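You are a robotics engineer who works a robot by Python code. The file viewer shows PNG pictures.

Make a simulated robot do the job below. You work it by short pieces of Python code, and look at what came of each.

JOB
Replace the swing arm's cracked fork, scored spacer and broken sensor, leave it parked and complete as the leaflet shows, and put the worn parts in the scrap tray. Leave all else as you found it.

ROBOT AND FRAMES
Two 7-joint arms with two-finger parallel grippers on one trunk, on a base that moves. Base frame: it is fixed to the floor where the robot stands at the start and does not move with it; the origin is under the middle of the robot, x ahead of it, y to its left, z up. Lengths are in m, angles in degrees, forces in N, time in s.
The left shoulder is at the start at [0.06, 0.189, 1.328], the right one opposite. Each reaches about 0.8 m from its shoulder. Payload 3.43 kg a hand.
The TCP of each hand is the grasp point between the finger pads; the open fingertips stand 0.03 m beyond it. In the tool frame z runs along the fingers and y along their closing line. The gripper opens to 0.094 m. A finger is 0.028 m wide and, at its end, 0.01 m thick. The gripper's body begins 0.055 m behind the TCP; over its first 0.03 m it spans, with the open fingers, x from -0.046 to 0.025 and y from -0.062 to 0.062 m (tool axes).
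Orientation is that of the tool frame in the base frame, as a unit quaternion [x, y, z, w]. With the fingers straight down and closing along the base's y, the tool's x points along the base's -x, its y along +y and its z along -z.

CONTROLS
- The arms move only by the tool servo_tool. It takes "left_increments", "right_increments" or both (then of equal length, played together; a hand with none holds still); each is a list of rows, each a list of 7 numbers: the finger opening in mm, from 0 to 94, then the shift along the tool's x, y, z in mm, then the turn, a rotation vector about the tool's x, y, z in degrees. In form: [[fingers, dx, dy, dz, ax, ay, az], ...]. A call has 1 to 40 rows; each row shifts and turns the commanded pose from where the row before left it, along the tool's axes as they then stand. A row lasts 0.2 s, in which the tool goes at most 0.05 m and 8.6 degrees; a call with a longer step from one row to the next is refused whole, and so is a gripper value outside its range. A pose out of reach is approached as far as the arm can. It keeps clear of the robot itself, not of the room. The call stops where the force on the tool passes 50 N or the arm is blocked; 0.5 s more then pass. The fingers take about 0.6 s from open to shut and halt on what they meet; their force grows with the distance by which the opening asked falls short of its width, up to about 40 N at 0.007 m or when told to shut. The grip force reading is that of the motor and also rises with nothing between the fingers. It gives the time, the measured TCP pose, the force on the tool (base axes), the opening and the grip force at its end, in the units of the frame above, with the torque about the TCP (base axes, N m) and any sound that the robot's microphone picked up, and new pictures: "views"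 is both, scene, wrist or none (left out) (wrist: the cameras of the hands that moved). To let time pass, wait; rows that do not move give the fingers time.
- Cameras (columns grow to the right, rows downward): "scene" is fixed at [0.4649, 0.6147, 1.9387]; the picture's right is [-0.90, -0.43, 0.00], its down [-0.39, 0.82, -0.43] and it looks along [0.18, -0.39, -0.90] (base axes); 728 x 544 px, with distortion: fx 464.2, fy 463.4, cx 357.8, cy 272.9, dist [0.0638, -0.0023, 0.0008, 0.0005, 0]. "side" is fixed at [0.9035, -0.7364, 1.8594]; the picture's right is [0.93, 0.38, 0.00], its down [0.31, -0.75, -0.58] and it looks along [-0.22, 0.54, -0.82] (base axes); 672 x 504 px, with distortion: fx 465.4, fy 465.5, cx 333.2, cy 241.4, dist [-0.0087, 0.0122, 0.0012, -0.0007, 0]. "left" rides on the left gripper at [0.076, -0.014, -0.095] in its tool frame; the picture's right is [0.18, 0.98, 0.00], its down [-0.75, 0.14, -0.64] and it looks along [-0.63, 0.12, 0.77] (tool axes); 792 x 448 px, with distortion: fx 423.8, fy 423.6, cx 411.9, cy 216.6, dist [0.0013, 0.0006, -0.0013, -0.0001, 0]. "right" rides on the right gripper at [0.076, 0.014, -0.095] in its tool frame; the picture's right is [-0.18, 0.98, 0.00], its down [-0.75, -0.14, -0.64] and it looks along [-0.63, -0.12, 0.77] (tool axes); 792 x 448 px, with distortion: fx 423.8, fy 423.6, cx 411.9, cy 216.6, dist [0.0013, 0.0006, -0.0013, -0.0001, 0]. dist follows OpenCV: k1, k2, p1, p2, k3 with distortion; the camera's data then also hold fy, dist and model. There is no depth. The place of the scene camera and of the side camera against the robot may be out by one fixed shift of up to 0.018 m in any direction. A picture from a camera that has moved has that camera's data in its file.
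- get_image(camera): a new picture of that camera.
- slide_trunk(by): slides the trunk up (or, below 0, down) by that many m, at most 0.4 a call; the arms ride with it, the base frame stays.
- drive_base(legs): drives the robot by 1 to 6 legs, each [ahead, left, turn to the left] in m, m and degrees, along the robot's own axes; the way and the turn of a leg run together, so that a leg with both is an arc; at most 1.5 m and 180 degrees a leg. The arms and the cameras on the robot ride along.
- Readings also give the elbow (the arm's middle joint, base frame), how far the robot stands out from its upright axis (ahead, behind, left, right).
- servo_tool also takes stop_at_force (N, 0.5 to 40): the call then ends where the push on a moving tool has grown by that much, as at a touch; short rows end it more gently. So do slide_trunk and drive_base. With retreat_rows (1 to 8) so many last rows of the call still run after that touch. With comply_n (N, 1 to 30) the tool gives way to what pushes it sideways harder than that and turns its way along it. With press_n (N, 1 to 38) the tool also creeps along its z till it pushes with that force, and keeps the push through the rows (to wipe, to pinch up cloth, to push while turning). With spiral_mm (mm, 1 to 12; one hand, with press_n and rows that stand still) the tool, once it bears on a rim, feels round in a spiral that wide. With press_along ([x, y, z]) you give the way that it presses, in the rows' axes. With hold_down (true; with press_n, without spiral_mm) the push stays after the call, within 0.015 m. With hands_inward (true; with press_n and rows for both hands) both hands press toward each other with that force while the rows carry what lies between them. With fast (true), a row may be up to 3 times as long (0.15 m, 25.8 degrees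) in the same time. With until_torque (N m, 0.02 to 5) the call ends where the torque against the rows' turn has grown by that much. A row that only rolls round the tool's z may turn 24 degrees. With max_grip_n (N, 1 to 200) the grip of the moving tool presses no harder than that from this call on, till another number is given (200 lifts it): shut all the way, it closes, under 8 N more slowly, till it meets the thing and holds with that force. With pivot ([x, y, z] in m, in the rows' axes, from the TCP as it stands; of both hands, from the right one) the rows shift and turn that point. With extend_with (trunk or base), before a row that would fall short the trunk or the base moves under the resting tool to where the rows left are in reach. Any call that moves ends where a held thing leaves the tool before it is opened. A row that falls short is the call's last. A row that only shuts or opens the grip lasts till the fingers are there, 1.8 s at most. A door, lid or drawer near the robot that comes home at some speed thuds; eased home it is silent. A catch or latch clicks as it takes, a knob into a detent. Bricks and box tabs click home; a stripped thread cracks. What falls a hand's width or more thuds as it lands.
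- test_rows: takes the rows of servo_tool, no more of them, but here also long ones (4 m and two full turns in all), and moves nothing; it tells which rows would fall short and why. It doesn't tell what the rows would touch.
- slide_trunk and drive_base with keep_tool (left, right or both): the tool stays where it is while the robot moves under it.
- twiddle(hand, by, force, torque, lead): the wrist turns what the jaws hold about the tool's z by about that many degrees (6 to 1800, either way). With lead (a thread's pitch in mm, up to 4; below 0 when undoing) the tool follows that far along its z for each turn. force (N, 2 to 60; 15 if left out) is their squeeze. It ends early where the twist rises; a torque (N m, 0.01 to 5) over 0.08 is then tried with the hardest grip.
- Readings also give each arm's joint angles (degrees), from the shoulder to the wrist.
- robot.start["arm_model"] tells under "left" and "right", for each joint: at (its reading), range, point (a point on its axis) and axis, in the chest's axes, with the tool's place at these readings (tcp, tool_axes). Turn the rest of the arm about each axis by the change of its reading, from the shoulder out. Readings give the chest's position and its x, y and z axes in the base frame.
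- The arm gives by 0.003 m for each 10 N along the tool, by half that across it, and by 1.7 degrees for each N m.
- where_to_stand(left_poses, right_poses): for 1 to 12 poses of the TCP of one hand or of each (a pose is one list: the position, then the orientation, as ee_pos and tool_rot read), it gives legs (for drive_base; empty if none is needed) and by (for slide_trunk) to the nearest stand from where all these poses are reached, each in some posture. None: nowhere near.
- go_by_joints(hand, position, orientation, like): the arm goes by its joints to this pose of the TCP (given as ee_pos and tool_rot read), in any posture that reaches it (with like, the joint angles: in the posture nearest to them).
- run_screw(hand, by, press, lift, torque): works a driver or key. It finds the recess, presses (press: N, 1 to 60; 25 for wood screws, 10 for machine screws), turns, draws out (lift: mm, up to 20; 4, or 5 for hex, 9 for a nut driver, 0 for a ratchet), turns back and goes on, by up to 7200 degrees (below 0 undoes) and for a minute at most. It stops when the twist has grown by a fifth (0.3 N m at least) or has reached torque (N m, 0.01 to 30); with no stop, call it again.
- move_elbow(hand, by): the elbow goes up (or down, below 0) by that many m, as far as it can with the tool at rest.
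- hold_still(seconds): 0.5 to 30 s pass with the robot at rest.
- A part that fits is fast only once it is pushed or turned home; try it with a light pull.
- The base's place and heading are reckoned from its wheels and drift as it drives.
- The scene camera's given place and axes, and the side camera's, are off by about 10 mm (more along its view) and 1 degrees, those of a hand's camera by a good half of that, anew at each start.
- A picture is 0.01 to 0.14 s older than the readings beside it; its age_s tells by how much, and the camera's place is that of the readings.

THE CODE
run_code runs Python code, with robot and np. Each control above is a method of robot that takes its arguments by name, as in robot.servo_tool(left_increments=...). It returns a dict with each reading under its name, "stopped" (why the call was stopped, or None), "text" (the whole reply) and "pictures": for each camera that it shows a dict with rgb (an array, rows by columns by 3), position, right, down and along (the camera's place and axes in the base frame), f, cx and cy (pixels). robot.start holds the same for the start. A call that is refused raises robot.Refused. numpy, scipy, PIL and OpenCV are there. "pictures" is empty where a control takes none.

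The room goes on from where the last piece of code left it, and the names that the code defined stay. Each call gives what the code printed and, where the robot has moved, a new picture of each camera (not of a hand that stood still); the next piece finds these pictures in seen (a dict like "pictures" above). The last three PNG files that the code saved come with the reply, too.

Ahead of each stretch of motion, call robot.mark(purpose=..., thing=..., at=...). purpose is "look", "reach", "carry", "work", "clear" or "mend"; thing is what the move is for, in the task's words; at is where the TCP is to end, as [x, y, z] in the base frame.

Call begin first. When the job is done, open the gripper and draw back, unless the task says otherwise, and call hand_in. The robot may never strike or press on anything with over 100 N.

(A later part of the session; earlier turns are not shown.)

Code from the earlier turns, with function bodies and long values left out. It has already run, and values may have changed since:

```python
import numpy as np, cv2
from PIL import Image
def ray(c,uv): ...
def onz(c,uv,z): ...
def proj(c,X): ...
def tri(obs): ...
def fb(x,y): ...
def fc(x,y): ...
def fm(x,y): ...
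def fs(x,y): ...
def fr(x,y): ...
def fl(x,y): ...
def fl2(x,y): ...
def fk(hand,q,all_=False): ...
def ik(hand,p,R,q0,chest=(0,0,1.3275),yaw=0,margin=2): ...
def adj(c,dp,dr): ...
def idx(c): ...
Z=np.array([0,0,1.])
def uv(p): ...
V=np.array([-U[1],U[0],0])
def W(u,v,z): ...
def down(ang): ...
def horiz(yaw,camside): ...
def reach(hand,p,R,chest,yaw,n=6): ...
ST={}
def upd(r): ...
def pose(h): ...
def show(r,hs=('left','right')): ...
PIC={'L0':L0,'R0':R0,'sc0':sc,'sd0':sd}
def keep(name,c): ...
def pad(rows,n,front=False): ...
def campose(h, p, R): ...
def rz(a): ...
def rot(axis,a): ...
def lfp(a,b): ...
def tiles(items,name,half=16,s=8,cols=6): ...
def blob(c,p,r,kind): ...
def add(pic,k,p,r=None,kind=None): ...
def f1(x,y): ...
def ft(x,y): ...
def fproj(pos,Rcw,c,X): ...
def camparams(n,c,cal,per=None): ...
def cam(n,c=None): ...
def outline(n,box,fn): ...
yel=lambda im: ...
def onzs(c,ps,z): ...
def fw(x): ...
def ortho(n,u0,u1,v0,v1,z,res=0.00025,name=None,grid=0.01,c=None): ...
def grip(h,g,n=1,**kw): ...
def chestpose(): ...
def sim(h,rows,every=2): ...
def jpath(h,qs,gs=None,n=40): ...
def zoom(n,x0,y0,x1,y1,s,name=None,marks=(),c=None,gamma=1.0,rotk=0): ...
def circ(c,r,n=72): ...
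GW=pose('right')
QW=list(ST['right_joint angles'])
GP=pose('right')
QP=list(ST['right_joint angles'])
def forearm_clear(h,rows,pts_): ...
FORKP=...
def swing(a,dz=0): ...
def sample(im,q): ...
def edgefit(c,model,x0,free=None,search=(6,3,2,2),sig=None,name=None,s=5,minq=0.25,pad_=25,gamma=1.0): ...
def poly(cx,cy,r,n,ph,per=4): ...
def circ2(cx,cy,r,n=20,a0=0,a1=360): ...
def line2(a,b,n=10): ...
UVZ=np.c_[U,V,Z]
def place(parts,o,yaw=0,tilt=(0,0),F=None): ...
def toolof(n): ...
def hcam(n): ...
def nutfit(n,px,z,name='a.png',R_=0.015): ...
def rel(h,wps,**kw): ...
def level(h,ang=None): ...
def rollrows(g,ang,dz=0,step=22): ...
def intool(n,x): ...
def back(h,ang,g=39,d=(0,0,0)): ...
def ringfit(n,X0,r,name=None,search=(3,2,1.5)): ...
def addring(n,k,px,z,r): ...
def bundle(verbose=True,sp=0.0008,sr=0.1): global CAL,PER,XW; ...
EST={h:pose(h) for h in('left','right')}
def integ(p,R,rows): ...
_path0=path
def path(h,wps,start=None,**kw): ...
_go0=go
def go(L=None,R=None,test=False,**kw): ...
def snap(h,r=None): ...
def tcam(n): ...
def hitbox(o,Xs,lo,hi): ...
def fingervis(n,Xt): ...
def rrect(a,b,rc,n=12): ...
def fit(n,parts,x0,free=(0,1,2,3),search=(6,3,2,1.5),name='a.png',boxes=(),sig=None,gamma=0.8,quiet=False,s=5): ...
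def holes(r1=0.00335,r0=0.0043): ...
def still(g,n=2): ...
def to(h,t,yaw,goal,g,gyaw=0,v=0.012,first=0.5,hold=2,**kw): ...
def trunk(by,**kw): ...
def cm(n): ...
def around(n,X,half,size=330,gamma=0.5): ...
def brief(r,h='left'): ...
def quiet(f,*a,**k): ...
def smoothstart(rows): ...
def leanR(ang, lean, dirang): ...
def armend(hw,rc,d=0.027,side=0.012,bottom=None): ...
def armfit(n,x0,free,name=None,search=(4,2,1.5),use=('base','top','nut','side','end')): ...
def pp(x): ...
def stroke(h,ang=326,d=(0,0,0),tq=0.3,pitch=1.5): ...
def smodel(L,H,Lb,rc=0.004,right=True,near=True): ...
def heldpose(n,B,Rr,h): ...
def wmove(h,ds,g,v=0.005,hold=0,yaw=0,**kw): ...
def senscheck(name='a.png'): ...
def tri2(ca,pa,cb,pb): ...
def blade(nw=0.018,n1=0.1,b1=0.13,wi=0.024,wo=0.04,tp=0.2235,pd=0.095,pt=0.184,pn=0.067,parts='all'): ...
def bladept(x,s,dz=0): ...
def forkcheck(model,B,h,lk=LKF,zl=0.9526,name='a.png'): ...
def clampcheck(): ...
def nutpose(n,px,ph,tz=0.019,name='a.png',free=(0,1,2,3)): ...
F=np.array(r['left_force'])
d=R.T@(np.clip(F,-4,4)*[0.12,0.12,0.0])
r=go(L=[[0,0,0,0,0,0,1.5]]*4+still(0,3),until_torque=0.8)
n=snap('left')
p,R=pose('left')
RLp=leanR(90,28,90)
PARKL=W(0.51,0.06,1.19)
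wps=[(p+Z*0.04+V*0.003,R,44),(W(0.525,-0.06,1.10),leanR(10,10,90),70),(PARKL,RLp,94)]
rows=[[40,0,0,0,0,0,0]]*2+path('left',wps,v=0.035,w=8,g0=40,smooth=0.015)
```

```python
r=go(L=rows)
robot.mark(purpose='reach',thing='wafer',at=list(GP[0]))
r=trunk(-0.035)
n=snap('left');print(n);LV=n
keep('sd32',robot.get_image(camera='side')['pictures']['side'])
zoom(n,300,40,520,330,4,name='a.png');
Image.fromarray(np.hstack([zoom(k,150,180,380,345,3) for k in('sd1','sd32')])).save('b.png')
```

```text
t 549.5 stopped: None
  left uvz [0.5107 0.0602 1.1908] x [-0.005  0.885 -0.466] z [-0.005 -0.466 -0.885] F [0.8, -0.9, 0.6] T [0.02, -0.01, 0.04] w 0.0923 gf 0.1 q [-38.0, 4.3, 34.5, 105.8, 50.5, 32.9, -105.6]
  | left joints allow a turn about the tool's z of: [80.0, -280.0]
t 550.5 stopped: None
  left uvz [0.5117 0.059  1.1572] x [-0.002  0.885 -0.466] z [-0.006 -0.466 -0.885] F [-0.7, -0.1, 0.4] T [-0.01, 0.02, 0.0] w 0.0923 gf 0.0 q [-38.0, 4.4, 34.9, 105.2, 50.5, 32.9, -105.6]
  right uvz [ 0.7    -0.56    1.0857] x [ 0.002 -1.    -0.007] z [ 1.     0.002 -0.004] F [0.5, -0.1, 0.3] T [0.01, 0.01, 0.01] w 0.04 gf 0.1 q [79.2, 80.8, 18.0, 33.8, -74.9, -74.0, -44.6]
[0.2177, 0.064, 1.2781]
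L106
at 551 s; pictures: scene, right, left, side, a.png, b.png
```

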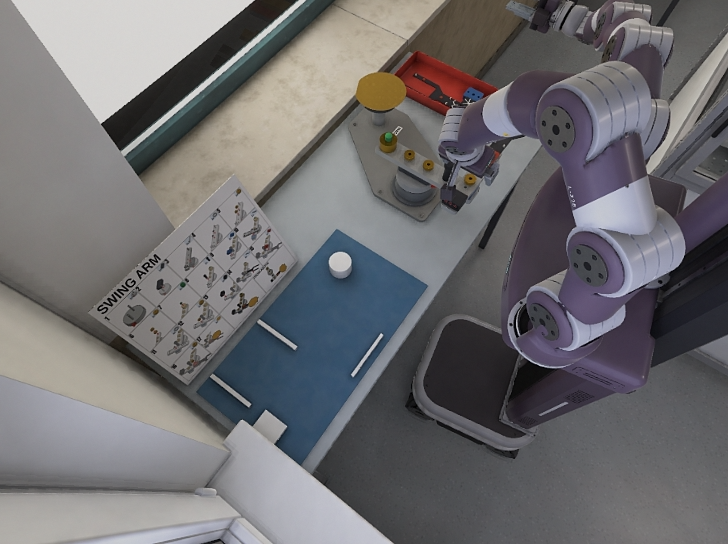

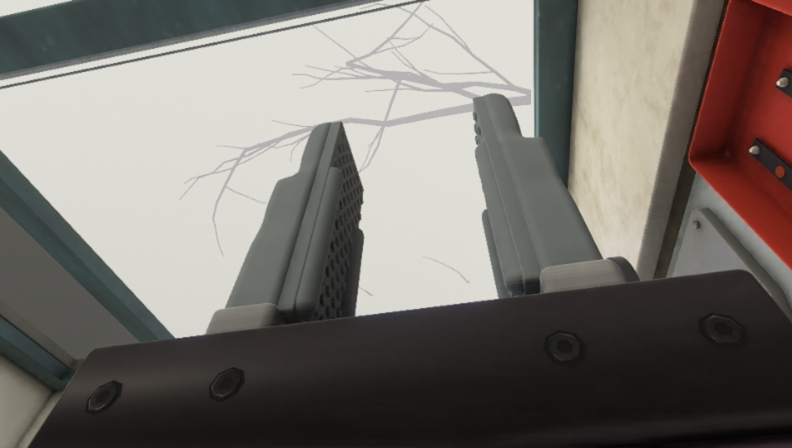

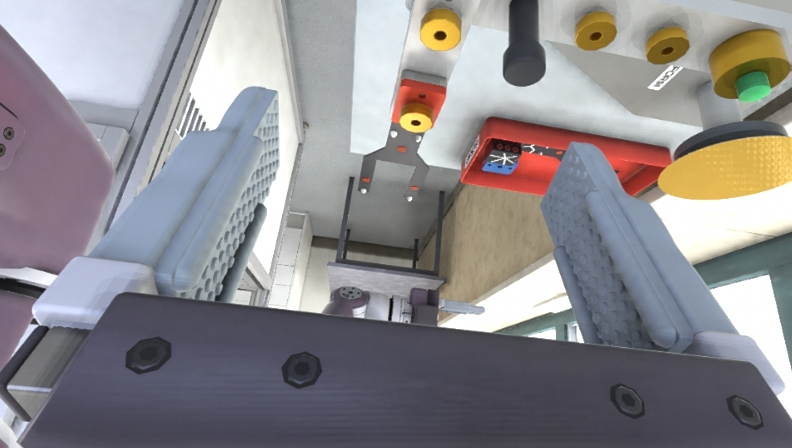

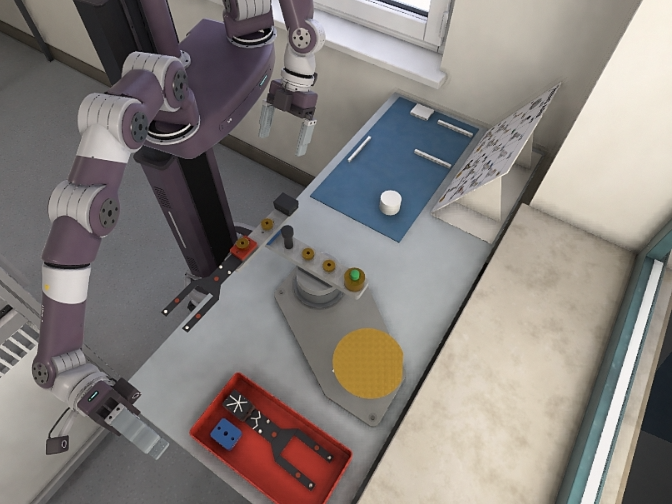

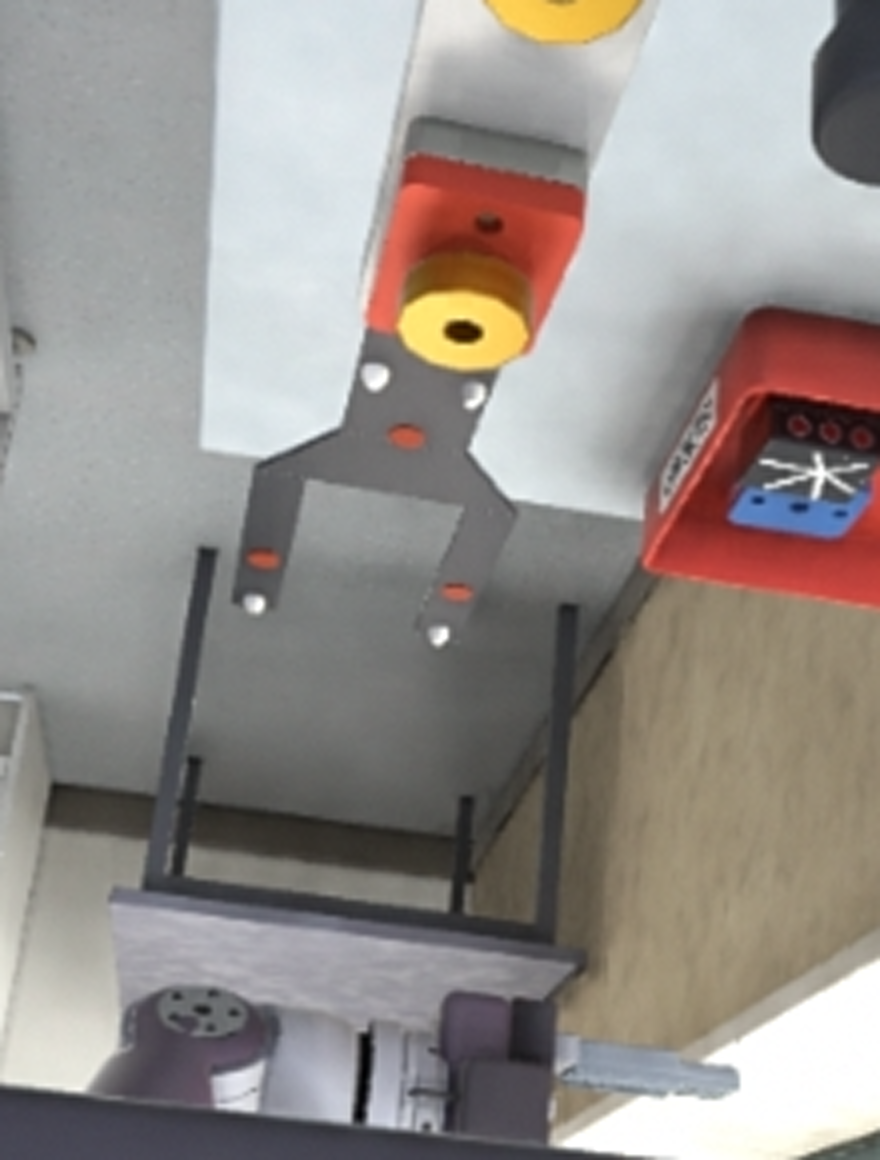

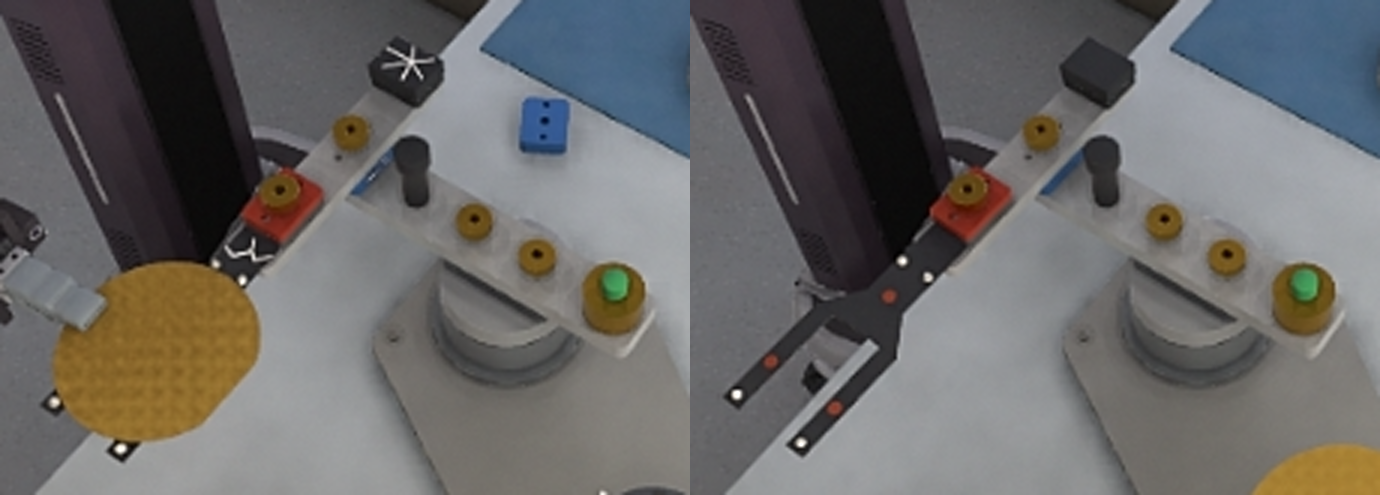

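```python
import inspect
print([k for k in PIC if k[0] not in 'LR'])
a=zoom('sd1',150,120,560,400,3,'a.png',c=PIC['sd1'])
b=zoom('sd32',150,120,560,400,3,'b.png',c=PIC['sd32'])
Image.fromarray(np.vstack([np.hstack([PIC['R4']['rgb'],PIC['R5']['rgb']]),np.hstack([PIC['R6']['rgb'],PIC['R7']['rgb']])])).save('c.png')
```

```text
['sc0', 'sd0', 'sd1', 'sd2', 'sd3', 'sd4', 'sd5', 'sd6', 'sd20', 'sc30', 'sd31', 'sd32']
at 551 s; pictures: a.png, b.png, c.png
```

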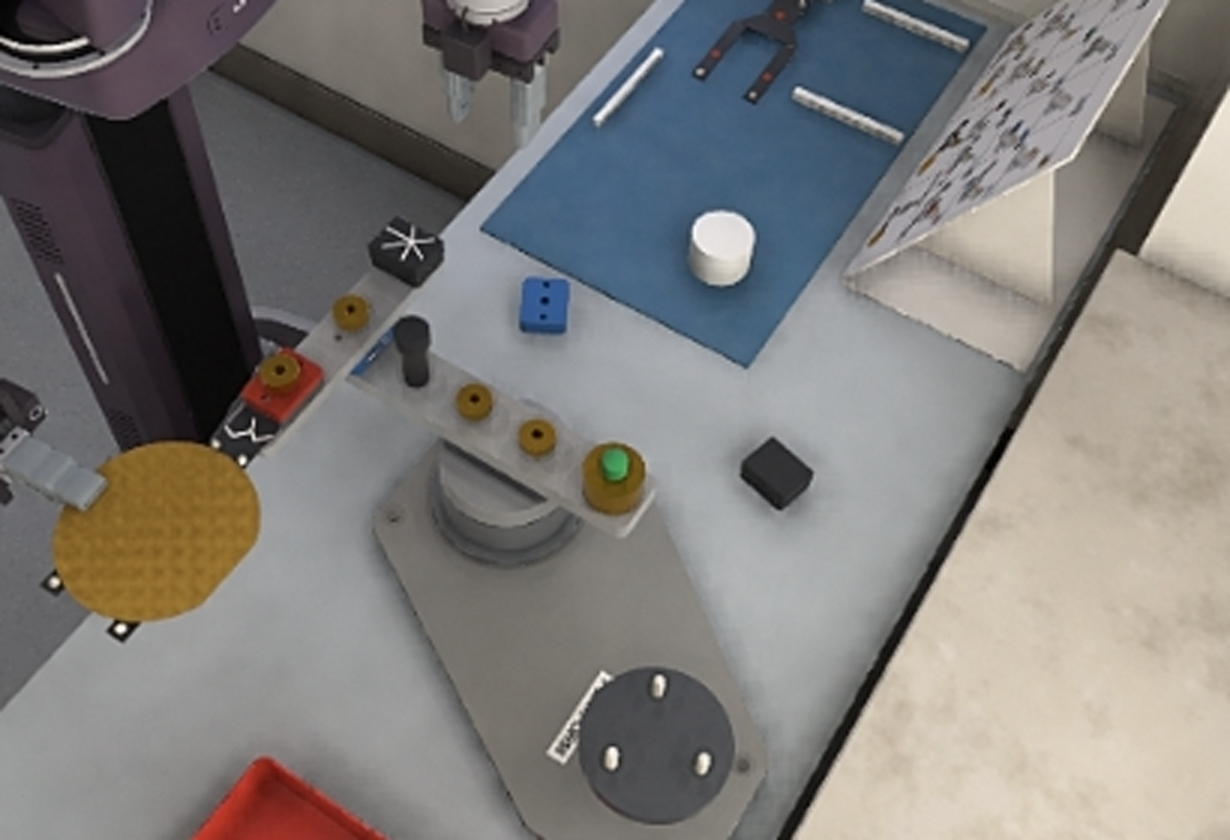

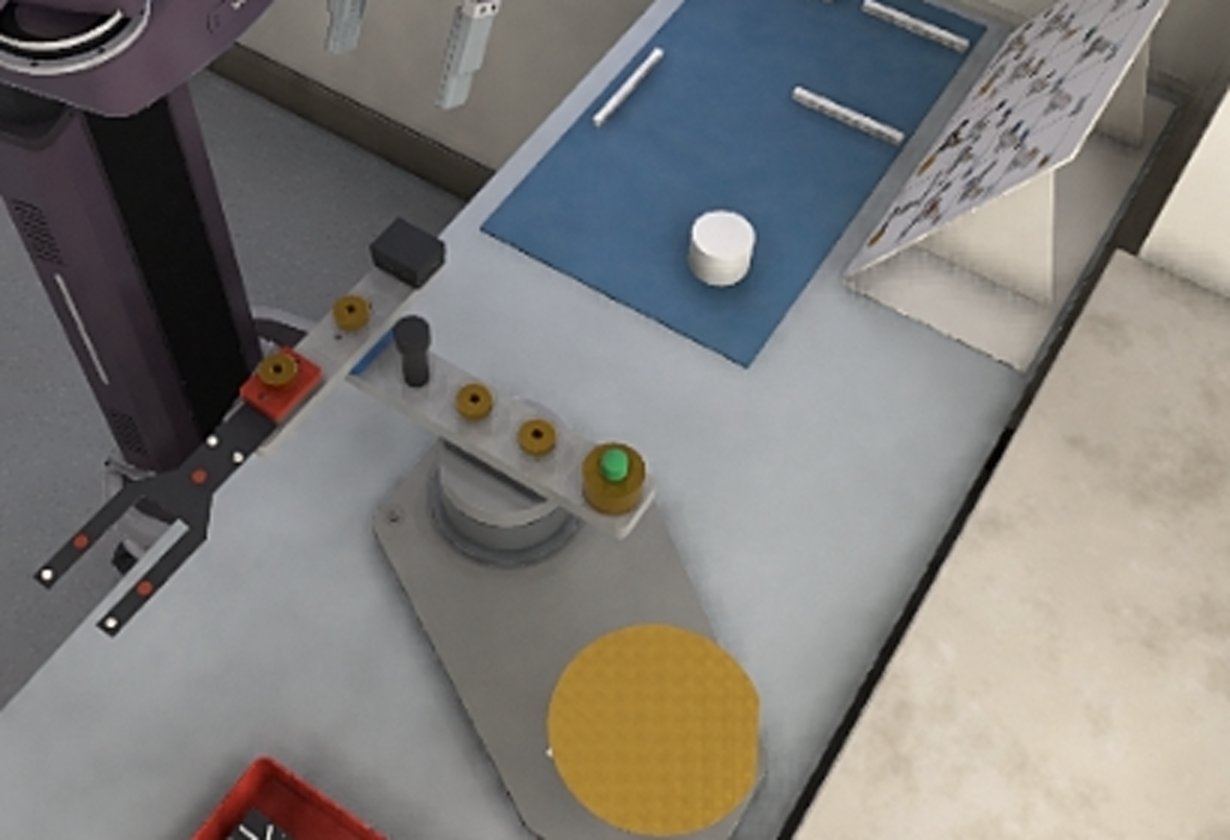

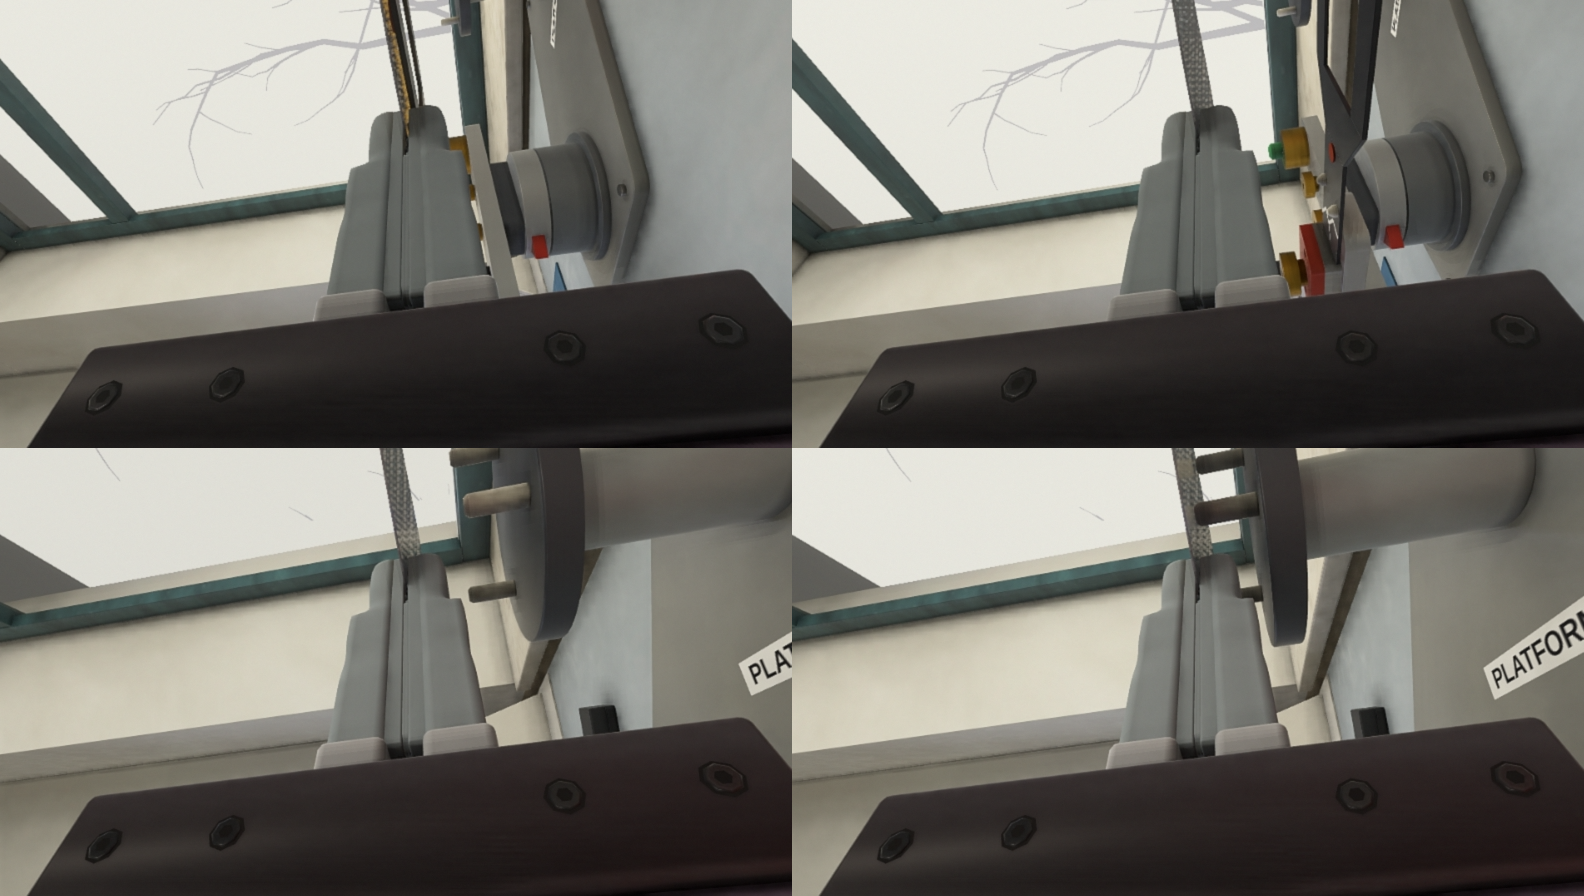

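```python
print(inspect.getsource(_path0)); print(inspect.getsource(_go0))
def wafer(r=0.075,a0=25,a1=335,n=70): return [(circ2(0,0,r,n,a0,a1),0)]
def wfit(c,x0,parts=None,free=(0,1),name=None,search=(6,3,2,1.5),s=6):
    parts=wafer() if parts is None else parts
    m=lambda x:place([((p*x[6],t),z) for (p,t),z in parts],x[:3],x[3],x[4:6])
    x0=np.r_[x0,np.zeros(6-len(x0)),1.0] if len(x0)<7 else x0
    x,e=edgefit(c,m,x0,free=list(free),search=search,name=name,s=s);return x,e
for n in ['sd2','sd3','sd4','sd32']:
    x,e=wfit(cam(n),[0.908,-0.208,0.935,25],free=(0,1,6),name='a.png');print(n,np.round(x,4),round(e,2))
x,e=wfit(cam('sd1'),[0.53,-0.289,0.956,0],free=(0,1,6),name='b.png');print('sd1',np.round(x,4),round(e,2))
print(np.round(uv(GP),4),np.round(uv(GW),4),FORKP if len(FORKP)<8 else len(FORKP))
Image.fromarray(PIC[LV]['rgb']).resize((1584,896)).save('c.png')
```

```text
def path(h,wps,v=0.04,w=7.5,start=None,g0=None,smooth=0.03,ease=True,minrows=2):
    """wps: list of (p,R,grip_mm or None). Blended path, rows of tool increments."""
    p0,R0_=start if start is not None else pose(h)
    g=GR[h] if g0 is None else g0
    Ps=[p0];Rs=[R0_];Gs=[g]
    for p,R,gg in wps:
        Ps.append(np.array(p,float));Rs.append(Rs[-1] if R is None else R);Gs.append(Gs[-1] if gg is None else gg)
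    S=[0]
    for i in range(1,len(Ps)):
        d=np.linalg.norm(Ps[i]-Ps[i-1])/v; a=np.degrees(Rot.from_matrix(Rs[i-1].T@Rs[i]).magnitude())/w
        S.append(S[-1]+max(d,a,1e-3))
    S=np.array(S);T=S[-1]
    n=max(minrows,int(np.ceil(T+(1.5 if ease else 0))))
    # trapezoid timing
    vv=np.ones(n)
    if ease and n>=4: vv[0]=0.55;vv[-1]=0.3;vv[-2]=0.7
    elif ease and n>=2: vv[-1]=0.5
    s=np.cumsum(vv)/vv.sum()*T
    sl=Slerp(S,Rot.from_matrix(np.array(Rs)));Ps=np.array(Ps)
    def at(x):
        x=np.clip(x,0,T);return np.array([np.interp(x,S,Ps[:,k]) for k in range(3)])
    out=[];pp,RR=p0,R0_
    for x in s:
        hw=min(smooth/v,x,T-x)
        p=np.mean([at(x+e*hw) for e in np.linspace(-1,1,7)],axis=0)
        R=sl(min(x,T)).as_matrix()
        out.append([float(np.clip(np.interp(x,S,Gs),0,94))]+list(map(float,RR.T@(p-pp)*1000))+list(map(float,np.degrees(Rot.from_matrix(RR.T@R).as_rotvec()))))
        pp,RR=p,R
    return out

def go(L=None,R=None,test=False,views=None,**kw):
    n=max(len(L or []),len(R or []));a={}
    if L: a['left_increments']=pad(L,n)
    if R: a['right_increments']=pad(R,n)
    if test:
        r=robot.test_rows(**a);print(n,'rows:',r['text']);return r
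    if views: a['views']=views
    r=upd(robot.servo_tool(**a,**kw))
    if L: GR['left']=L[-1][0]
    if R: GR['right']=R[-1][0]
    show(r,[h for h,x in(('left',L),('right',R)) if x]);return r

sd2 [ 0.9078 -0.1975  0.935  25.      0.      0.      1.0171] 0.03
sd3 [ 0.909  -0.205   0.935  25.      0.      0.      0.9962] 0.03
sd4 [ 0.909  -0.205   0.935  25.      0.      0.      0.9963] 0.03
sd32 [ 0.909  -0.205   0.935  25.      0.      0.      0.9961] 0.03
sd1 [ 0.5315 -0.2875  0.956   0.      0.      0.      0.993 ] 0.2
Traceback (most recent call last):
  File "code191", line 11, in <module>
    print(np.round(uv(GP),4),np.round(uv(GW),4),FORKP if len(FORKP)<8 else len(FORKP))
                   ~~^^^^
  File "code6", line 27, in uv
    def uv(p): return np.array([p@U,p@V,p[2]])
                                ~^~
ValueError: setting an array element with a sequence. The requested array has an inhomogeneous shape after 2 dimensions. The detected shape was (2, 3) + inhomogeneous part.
at 551 s; pictures: a.png, b.png
```

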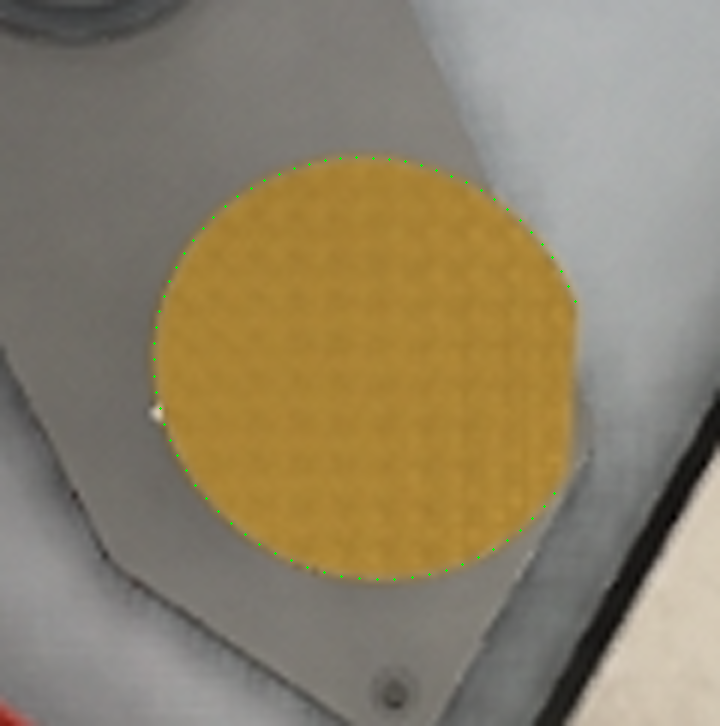

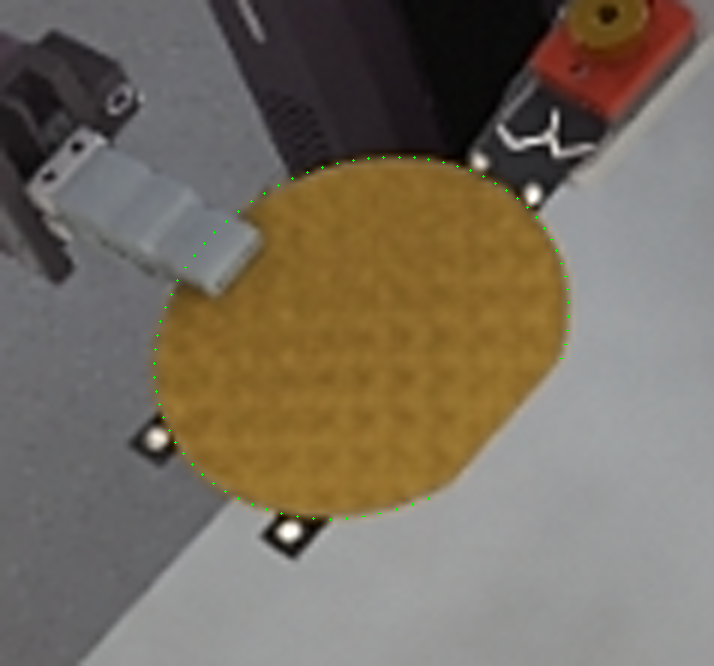

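```python
print(np.round(uv(GP[0]),4),np.round(uv(GW[0]),4),len(FORKP),np.round([uv(p) for p in FORKP[:3]],3), QP, QW)
def blob(c,q,r=4,thr=None):
    im=c['rgb'].astype(float).min(2)
    for _ in range(3):
        x0,y0=int(round(q[0]))-r,int(round(q[1]))-r
        s=im[y0:y0+2*r+1,x0:x0+2*r+1];yy,xx=np.mgrid[0:2*r+1,0:2*r+1]
        m=np.hypot(xx+x0-q[0],yy+y0-q[1])<=r-0.5
        t=(s[m].max()*0.55+np.percentile(s[m],20)*0.45) if thr is None else thr
        w=np.maximum(s-t,0)*m;q=np.array([(w*xx).sum()/w.sum()+x0,(w*yy).sum()/w.sum()+y0])
    return q
P32=[blob(PIC['sd32'],np.array(q)/3+[150-.33,120-.33],3) for q in[(212,440),(238,457),(47,574),(111,622)]]
P1=[blob(PIC['sd1'],np.array(q)/3+[150-.33,120-.33],3) for q in[(216,443),(242,460),(54,581),(121,628)]]
for P,n in((P1,'sd1'),(P32,'sd32')):
    X=np.array([uv(onz(cam(n),q,0.958)) for q in P]);print(n,np.round(P,2).tolist(),'\n',np.round(X[:,:2],4).tolist())
Image.fromarray(PIC[LV]['rgb']).resize((1584,896),Image.BICUBIC).save('c.png')
```

```text
[ 0.8378 -0.2496  0.9342] [ 0.447  -0.2968  0.9548] 33 [[ 0.488 -0.37   0.957]
 [ 0.568 -0.37   0.957]
 [ 0.488 -0.361  0.957]] [49.3, 100.2, 21.3, 22.1, -72.3, -77.3, -55.8] [113.3, 60.6, 67.5, 56.6, -107.1, -89.1, -94.8]
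sd1 [[221.48, 267.55], [230.35, 273.13], [167.77, 313.47], [189.82, 329.16]] 
 [[0.5197, -0.2101], [0.5462, -0.2101], [0.5017, -0.3606], [0.566, -0.361]]
sd32 [[220.53, 266.53], [228.89, 271.93], [165.24, 310.92], [186.65, 327.34]] 
 [[0.5161, -0.2092], [0.5414, -0.2095], [0.4929, -0.3593], [0.5576, -0.3617]]
at 551 s; pictures: c.png
```

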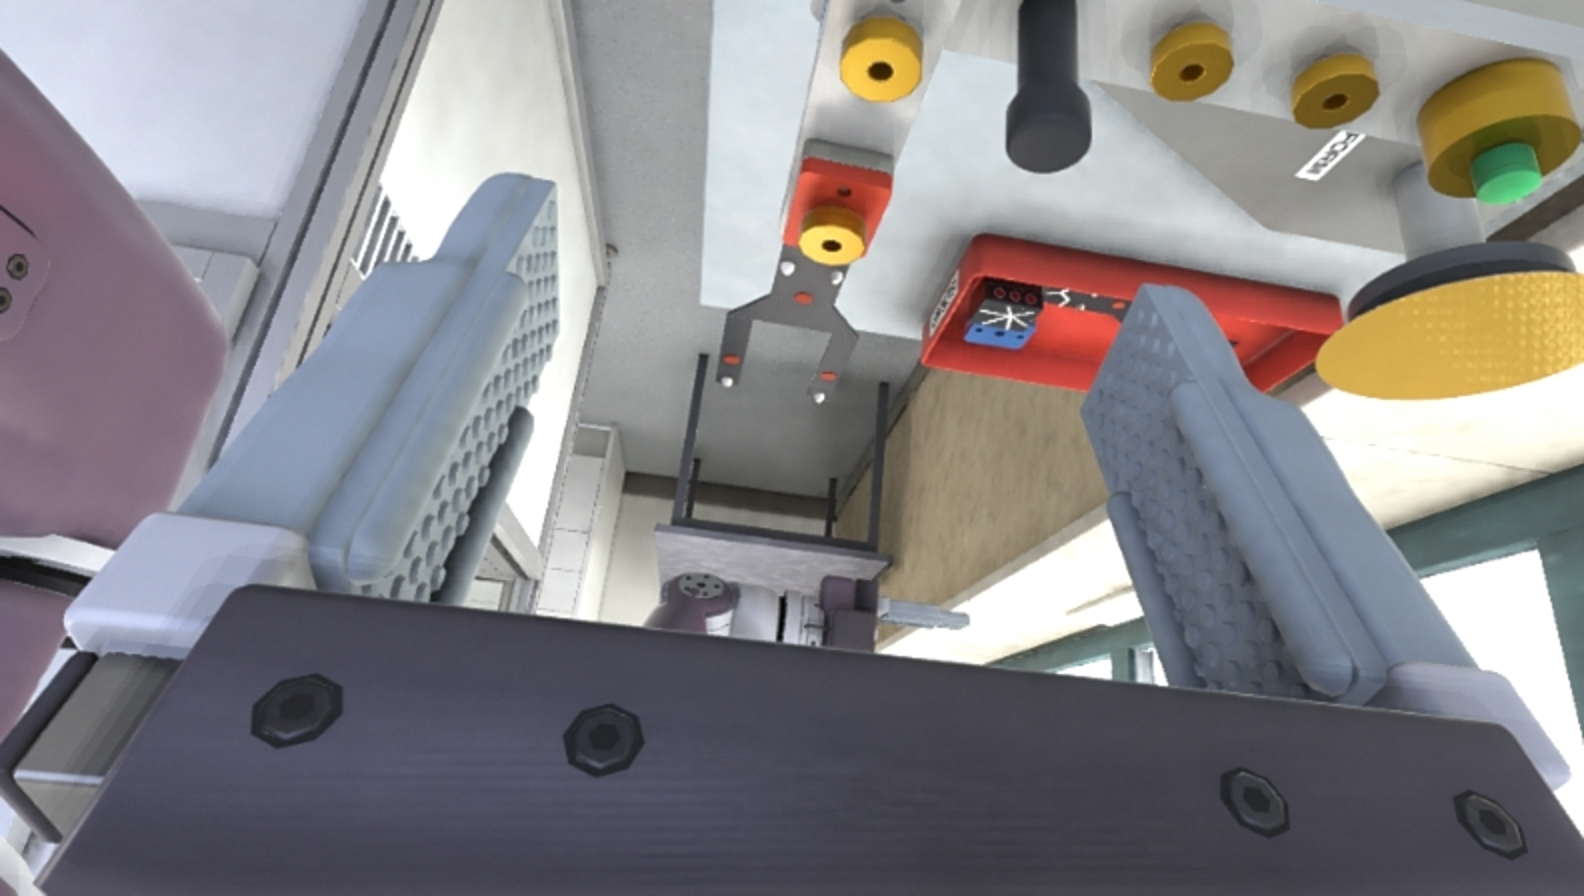

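```python
def wp(wu,wv,z,yaw):
    R=horiz(yaw,-1);return W(wu,wv,z)+R[:,2]*0.205,R
WR=uv(GP[0]-GP[1][:,2]*0.205);print(np.round(WR,4), np.round(uv(EST['right'][0]),4))
print('GP R',np.round(UVZ.T@GP[1],3).tolist())
rows=path('right',[(*wp(0.63,-0.47,1.03,3),22),(*wp(0.66,-0.41,0.975,6),16),(*wp(WR[0],WR[1]-0.008,0.9342,9),14),(*wp(WR[0],WR[1],0.9342,10.5),14)],v=0.032,w=5)+still(14,2)
go(R=rows,test=True);sim('right',rows,2);print(forearm_clear('right',rows,FORKP))
for q in [(658,681),(612,753),(703,758)]:
    X=uv(onz(cam('sd1'),np.array(q)/3+[150-.33,120-.33],0.934));print(np.round(X,3),np.round(np.hypot(X[0]-0.909,X[1]+0.205),3))
```

```text
[ 0.6605 -0.3525  0.9345] [ 0.7   -0.56   1.085]
GP R [[0.502, 0.0, 0.865], [-0.865, -0.003, 0.502], [0.003, -1.0, -0.001]]
15 rows: every row is in reach
0 tcp [ 0.713 -0.55   1.08 ] wrist [ 0.508 -0.552  1.081] elbow [ 0.419 -0.35   1.242] [ 77.  81.  18.  34. -74. -73. -46.] 0.0
2 tcp [ 0.76  -0.515  1.061] wrist [ 0.555 -0.52   1.062] elbow [ 0.447 -0.334  1.229] [ 71.  83.  19.  33. -69. -70. -48.] 0.0
4 tcp [ 0.807 -0.479  1.042] wrist [ 0.602 -0.488  1.043] elbow [ 0.474 -0.313  1.208] [ 65.  89.  17.  29. -65. -67. -49.] 0.0
6 tcp [ 0.842 -0.439  1.016] wrist [ 0.637 -0.453  1.016] elbow [ 0.493 -0.291  1.181] [ 59.  95.  14.  26. -62. -64. -51.] 0.0
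8 tcp [ 0.859 -0.392  0.98 ] wrist [ 0.655 -0.413  0.981] elbow [ 0.503 -0.268  1.154] [ 55. 101.  13.  23. -58. -63. -54.] 0.0
10 tcp [ 0.862 -0.341  0.947] wrist [ 0.659 -0.371  0.947] elbow [ 0.508 -0.246  1.137] [ 51. 103.  16.  23. -55. -65. -59.] 0.0
12 tcp [ 0.861 -0.314  0.936] wrist [ 0.659 -0.352  0.936] elbow [ 0.512 -0.237  1.135] [ 49. 102.  19.  23. -54. -67. -61.] 0.0
14 tcp [ 0.861 -0.314  0.936] wrist [ 0.659 -0.352  0.936] elbow [ 0.512 -0.237  1.135] [ 49. 102.  19.  23. -54. -67. -61.] 0.0
[0.217 0.201 0.183 0.164 0.148 0.134 0.118 0.102 0.089 0.079 0.073 0.068 0.069 0.069 0.069]
[ 0.893 -0.177  0.934] 0.032
[ 0.894 -0.238  0.934] 0.036
[ 0.947 -0.207  0.934] 0.038
at 551 s; pictures: scene, side
```

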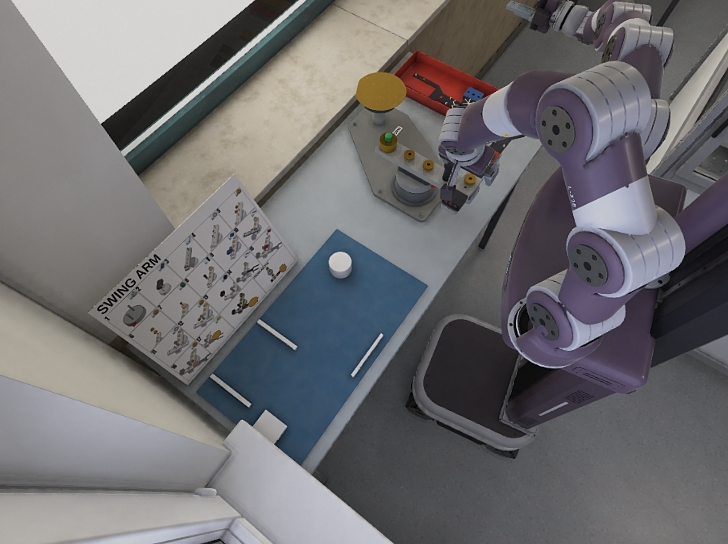

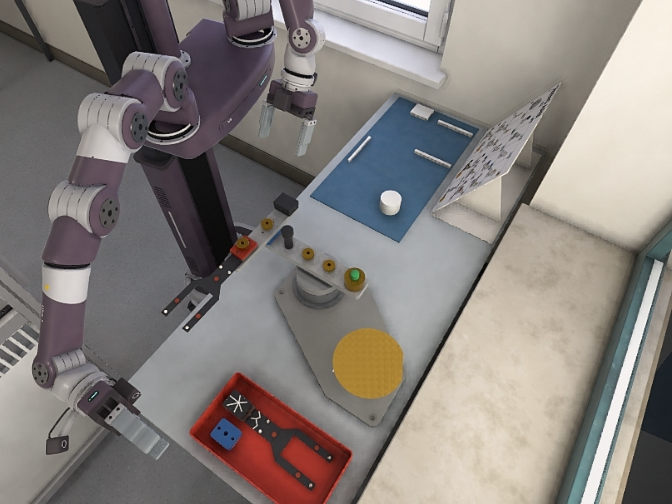

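```python
robot.mark(purpose='reach',thing='wafer',at=[float(x) for x in GP[0]])
r=go(R=rows,max_grip_n=14)
n=snap('right');print(n,np.round(uv(pose('right')[0]),4),np.round(UVZ.T@pose('right')[1],3).tolist(),np.round(ST['right_joint angles']))
c=hcam(n);Xs,_=place([(circ2(0,0,0.075,60),0)],[0.908,-0.208,0.9342])
zoom(n,250,0,650,260,3,'a.png',marks=[(Xs,(0,255,0))],c=c)
```

```text
t 553.7 stopped: None
  right uvz [ 0.8603 -0.3125  0.9343] x [ 0.179 -0.984 -0.006] z [ 0.984  0.179 -0.004] F [0.4, 0.8, -0.3] T [0.0, 0.0, -0.04] w 0.015 gf 0.0 q [49.2, 101.4, 19.6, 23.3, -54.5, -67.1, -61.3]
  | right joints allow a turn about the tool's z of: [230.0, -120.0]
R34 [ 0.8603 -0.3125  0.9343] [[0.179, -0.005, 0.984], [-0.984, 0.005, 0.179], [-0.006, -1.0, -0.004]] [ 49. 101.  20.  23. -54. -67. -61.]
at 554 s; pictures: scene, right, side, a.png
```

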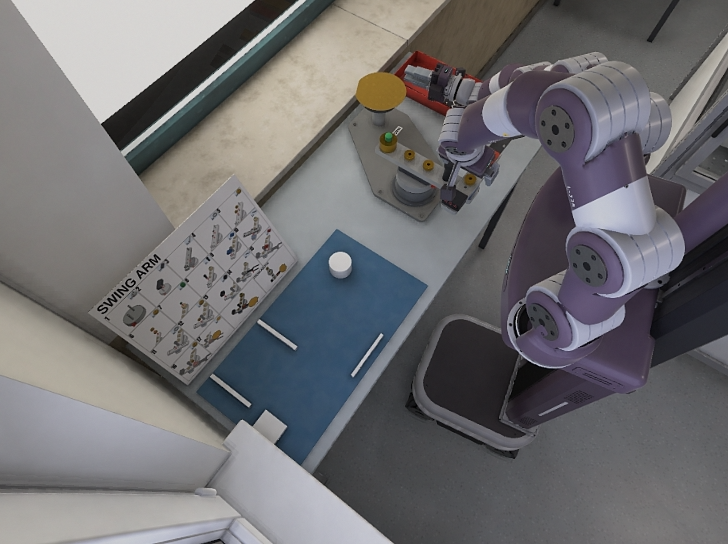

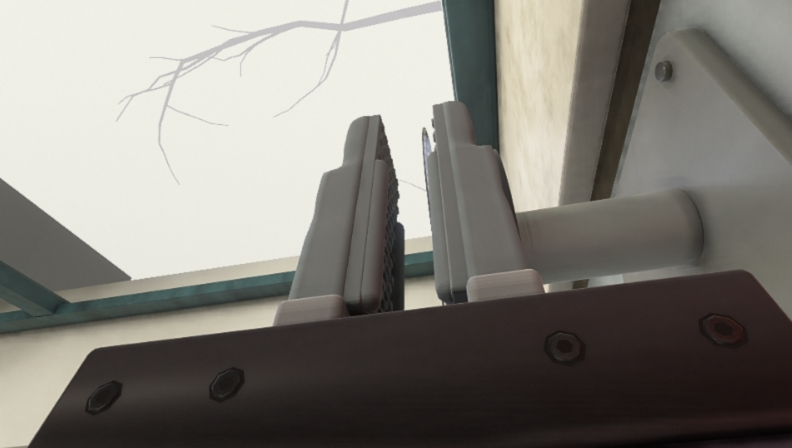

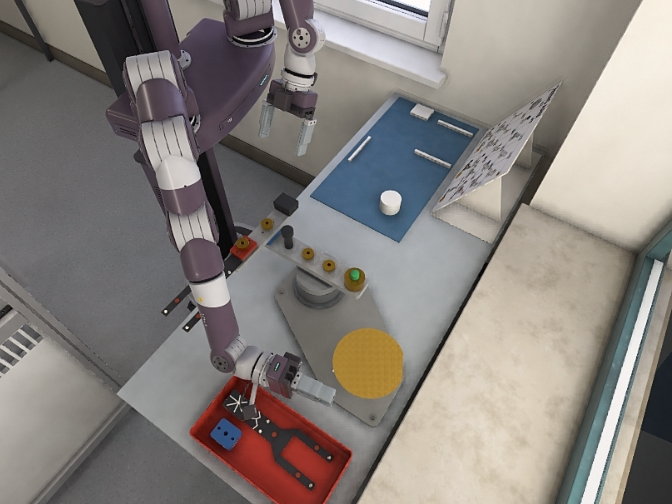

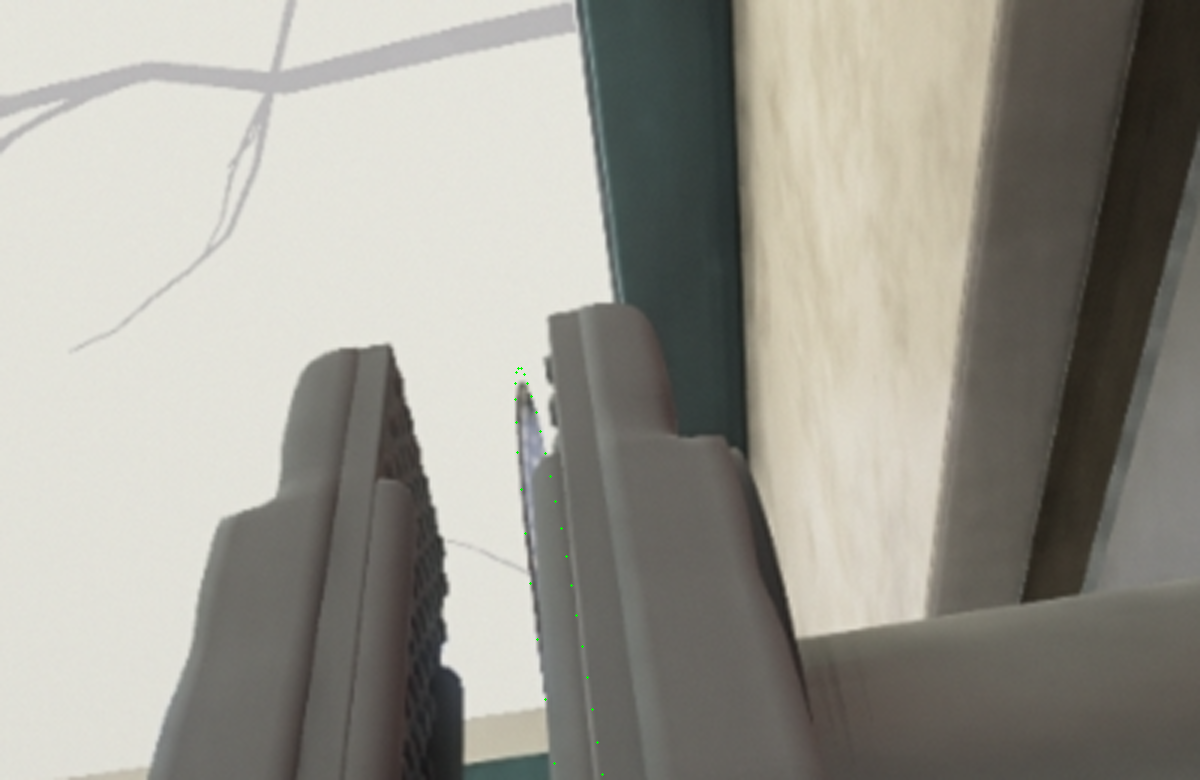

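```python
wps=[(*wp(WR[0],WR[1],0.9342,y),14) for y in (15,20,25)]+[(GP[0],horiz(30,-1),14)]
rows=path('right',wps,v=0.012,w=3.2,smooth=0.002)+still(14,2)
print(len(rows),forearm_clear('right',rows,FORKP))
r=go(R=rows,stop_at_force=4)
n=snap('right');print(n,np.round(uv(pose('right')[0]),4))
keep('sd33',robot.get_image(camera='side')['pictures']['side'])
x,e=wfit(cam('sd33'),[0.909,-0.205,0.935,25],parts=[(circ2(0,0,0.075,30,25,160),0),(circ2(0,0,0.075,30,205,335),0)],free=(0,1,6),name='b.png');print(np.round(x,4),e)
Image.fromarray(np.hstack([zoom('R7',280,0,640,260,2),zoom(n,280,0,640,260,2)])).save('a.png')
```

```text
10 [0.068 0.068 0.068 0.068 0.068 0.068 0.068 0.068 0.068 0.068]
t 557.1 stopped: None
  right uvz [ 0.8366 -0.2514  0.9365] x [ 0.503 -0.864 -0.005] z [ 0.864  0.503 -0.003] F [0.1, -1.1, 0.2] T [0.0, -0.02, 0.0] w 0.015 gf 0.0 q [49.5, 101.8, 18.0, 24.3, -72.4, -77.4, -55.8]
  | right joints allow a turn about the tool's z of: [230.0, -120.0]
R35 [ 0.8366 -0.2514  0.9365]
[ 0.909  -0.205   0.935  25.      0.      0.      0.9964] 0.0252155823274107
at 557 s; pictures: scene, right, side, b.png, a.png
```

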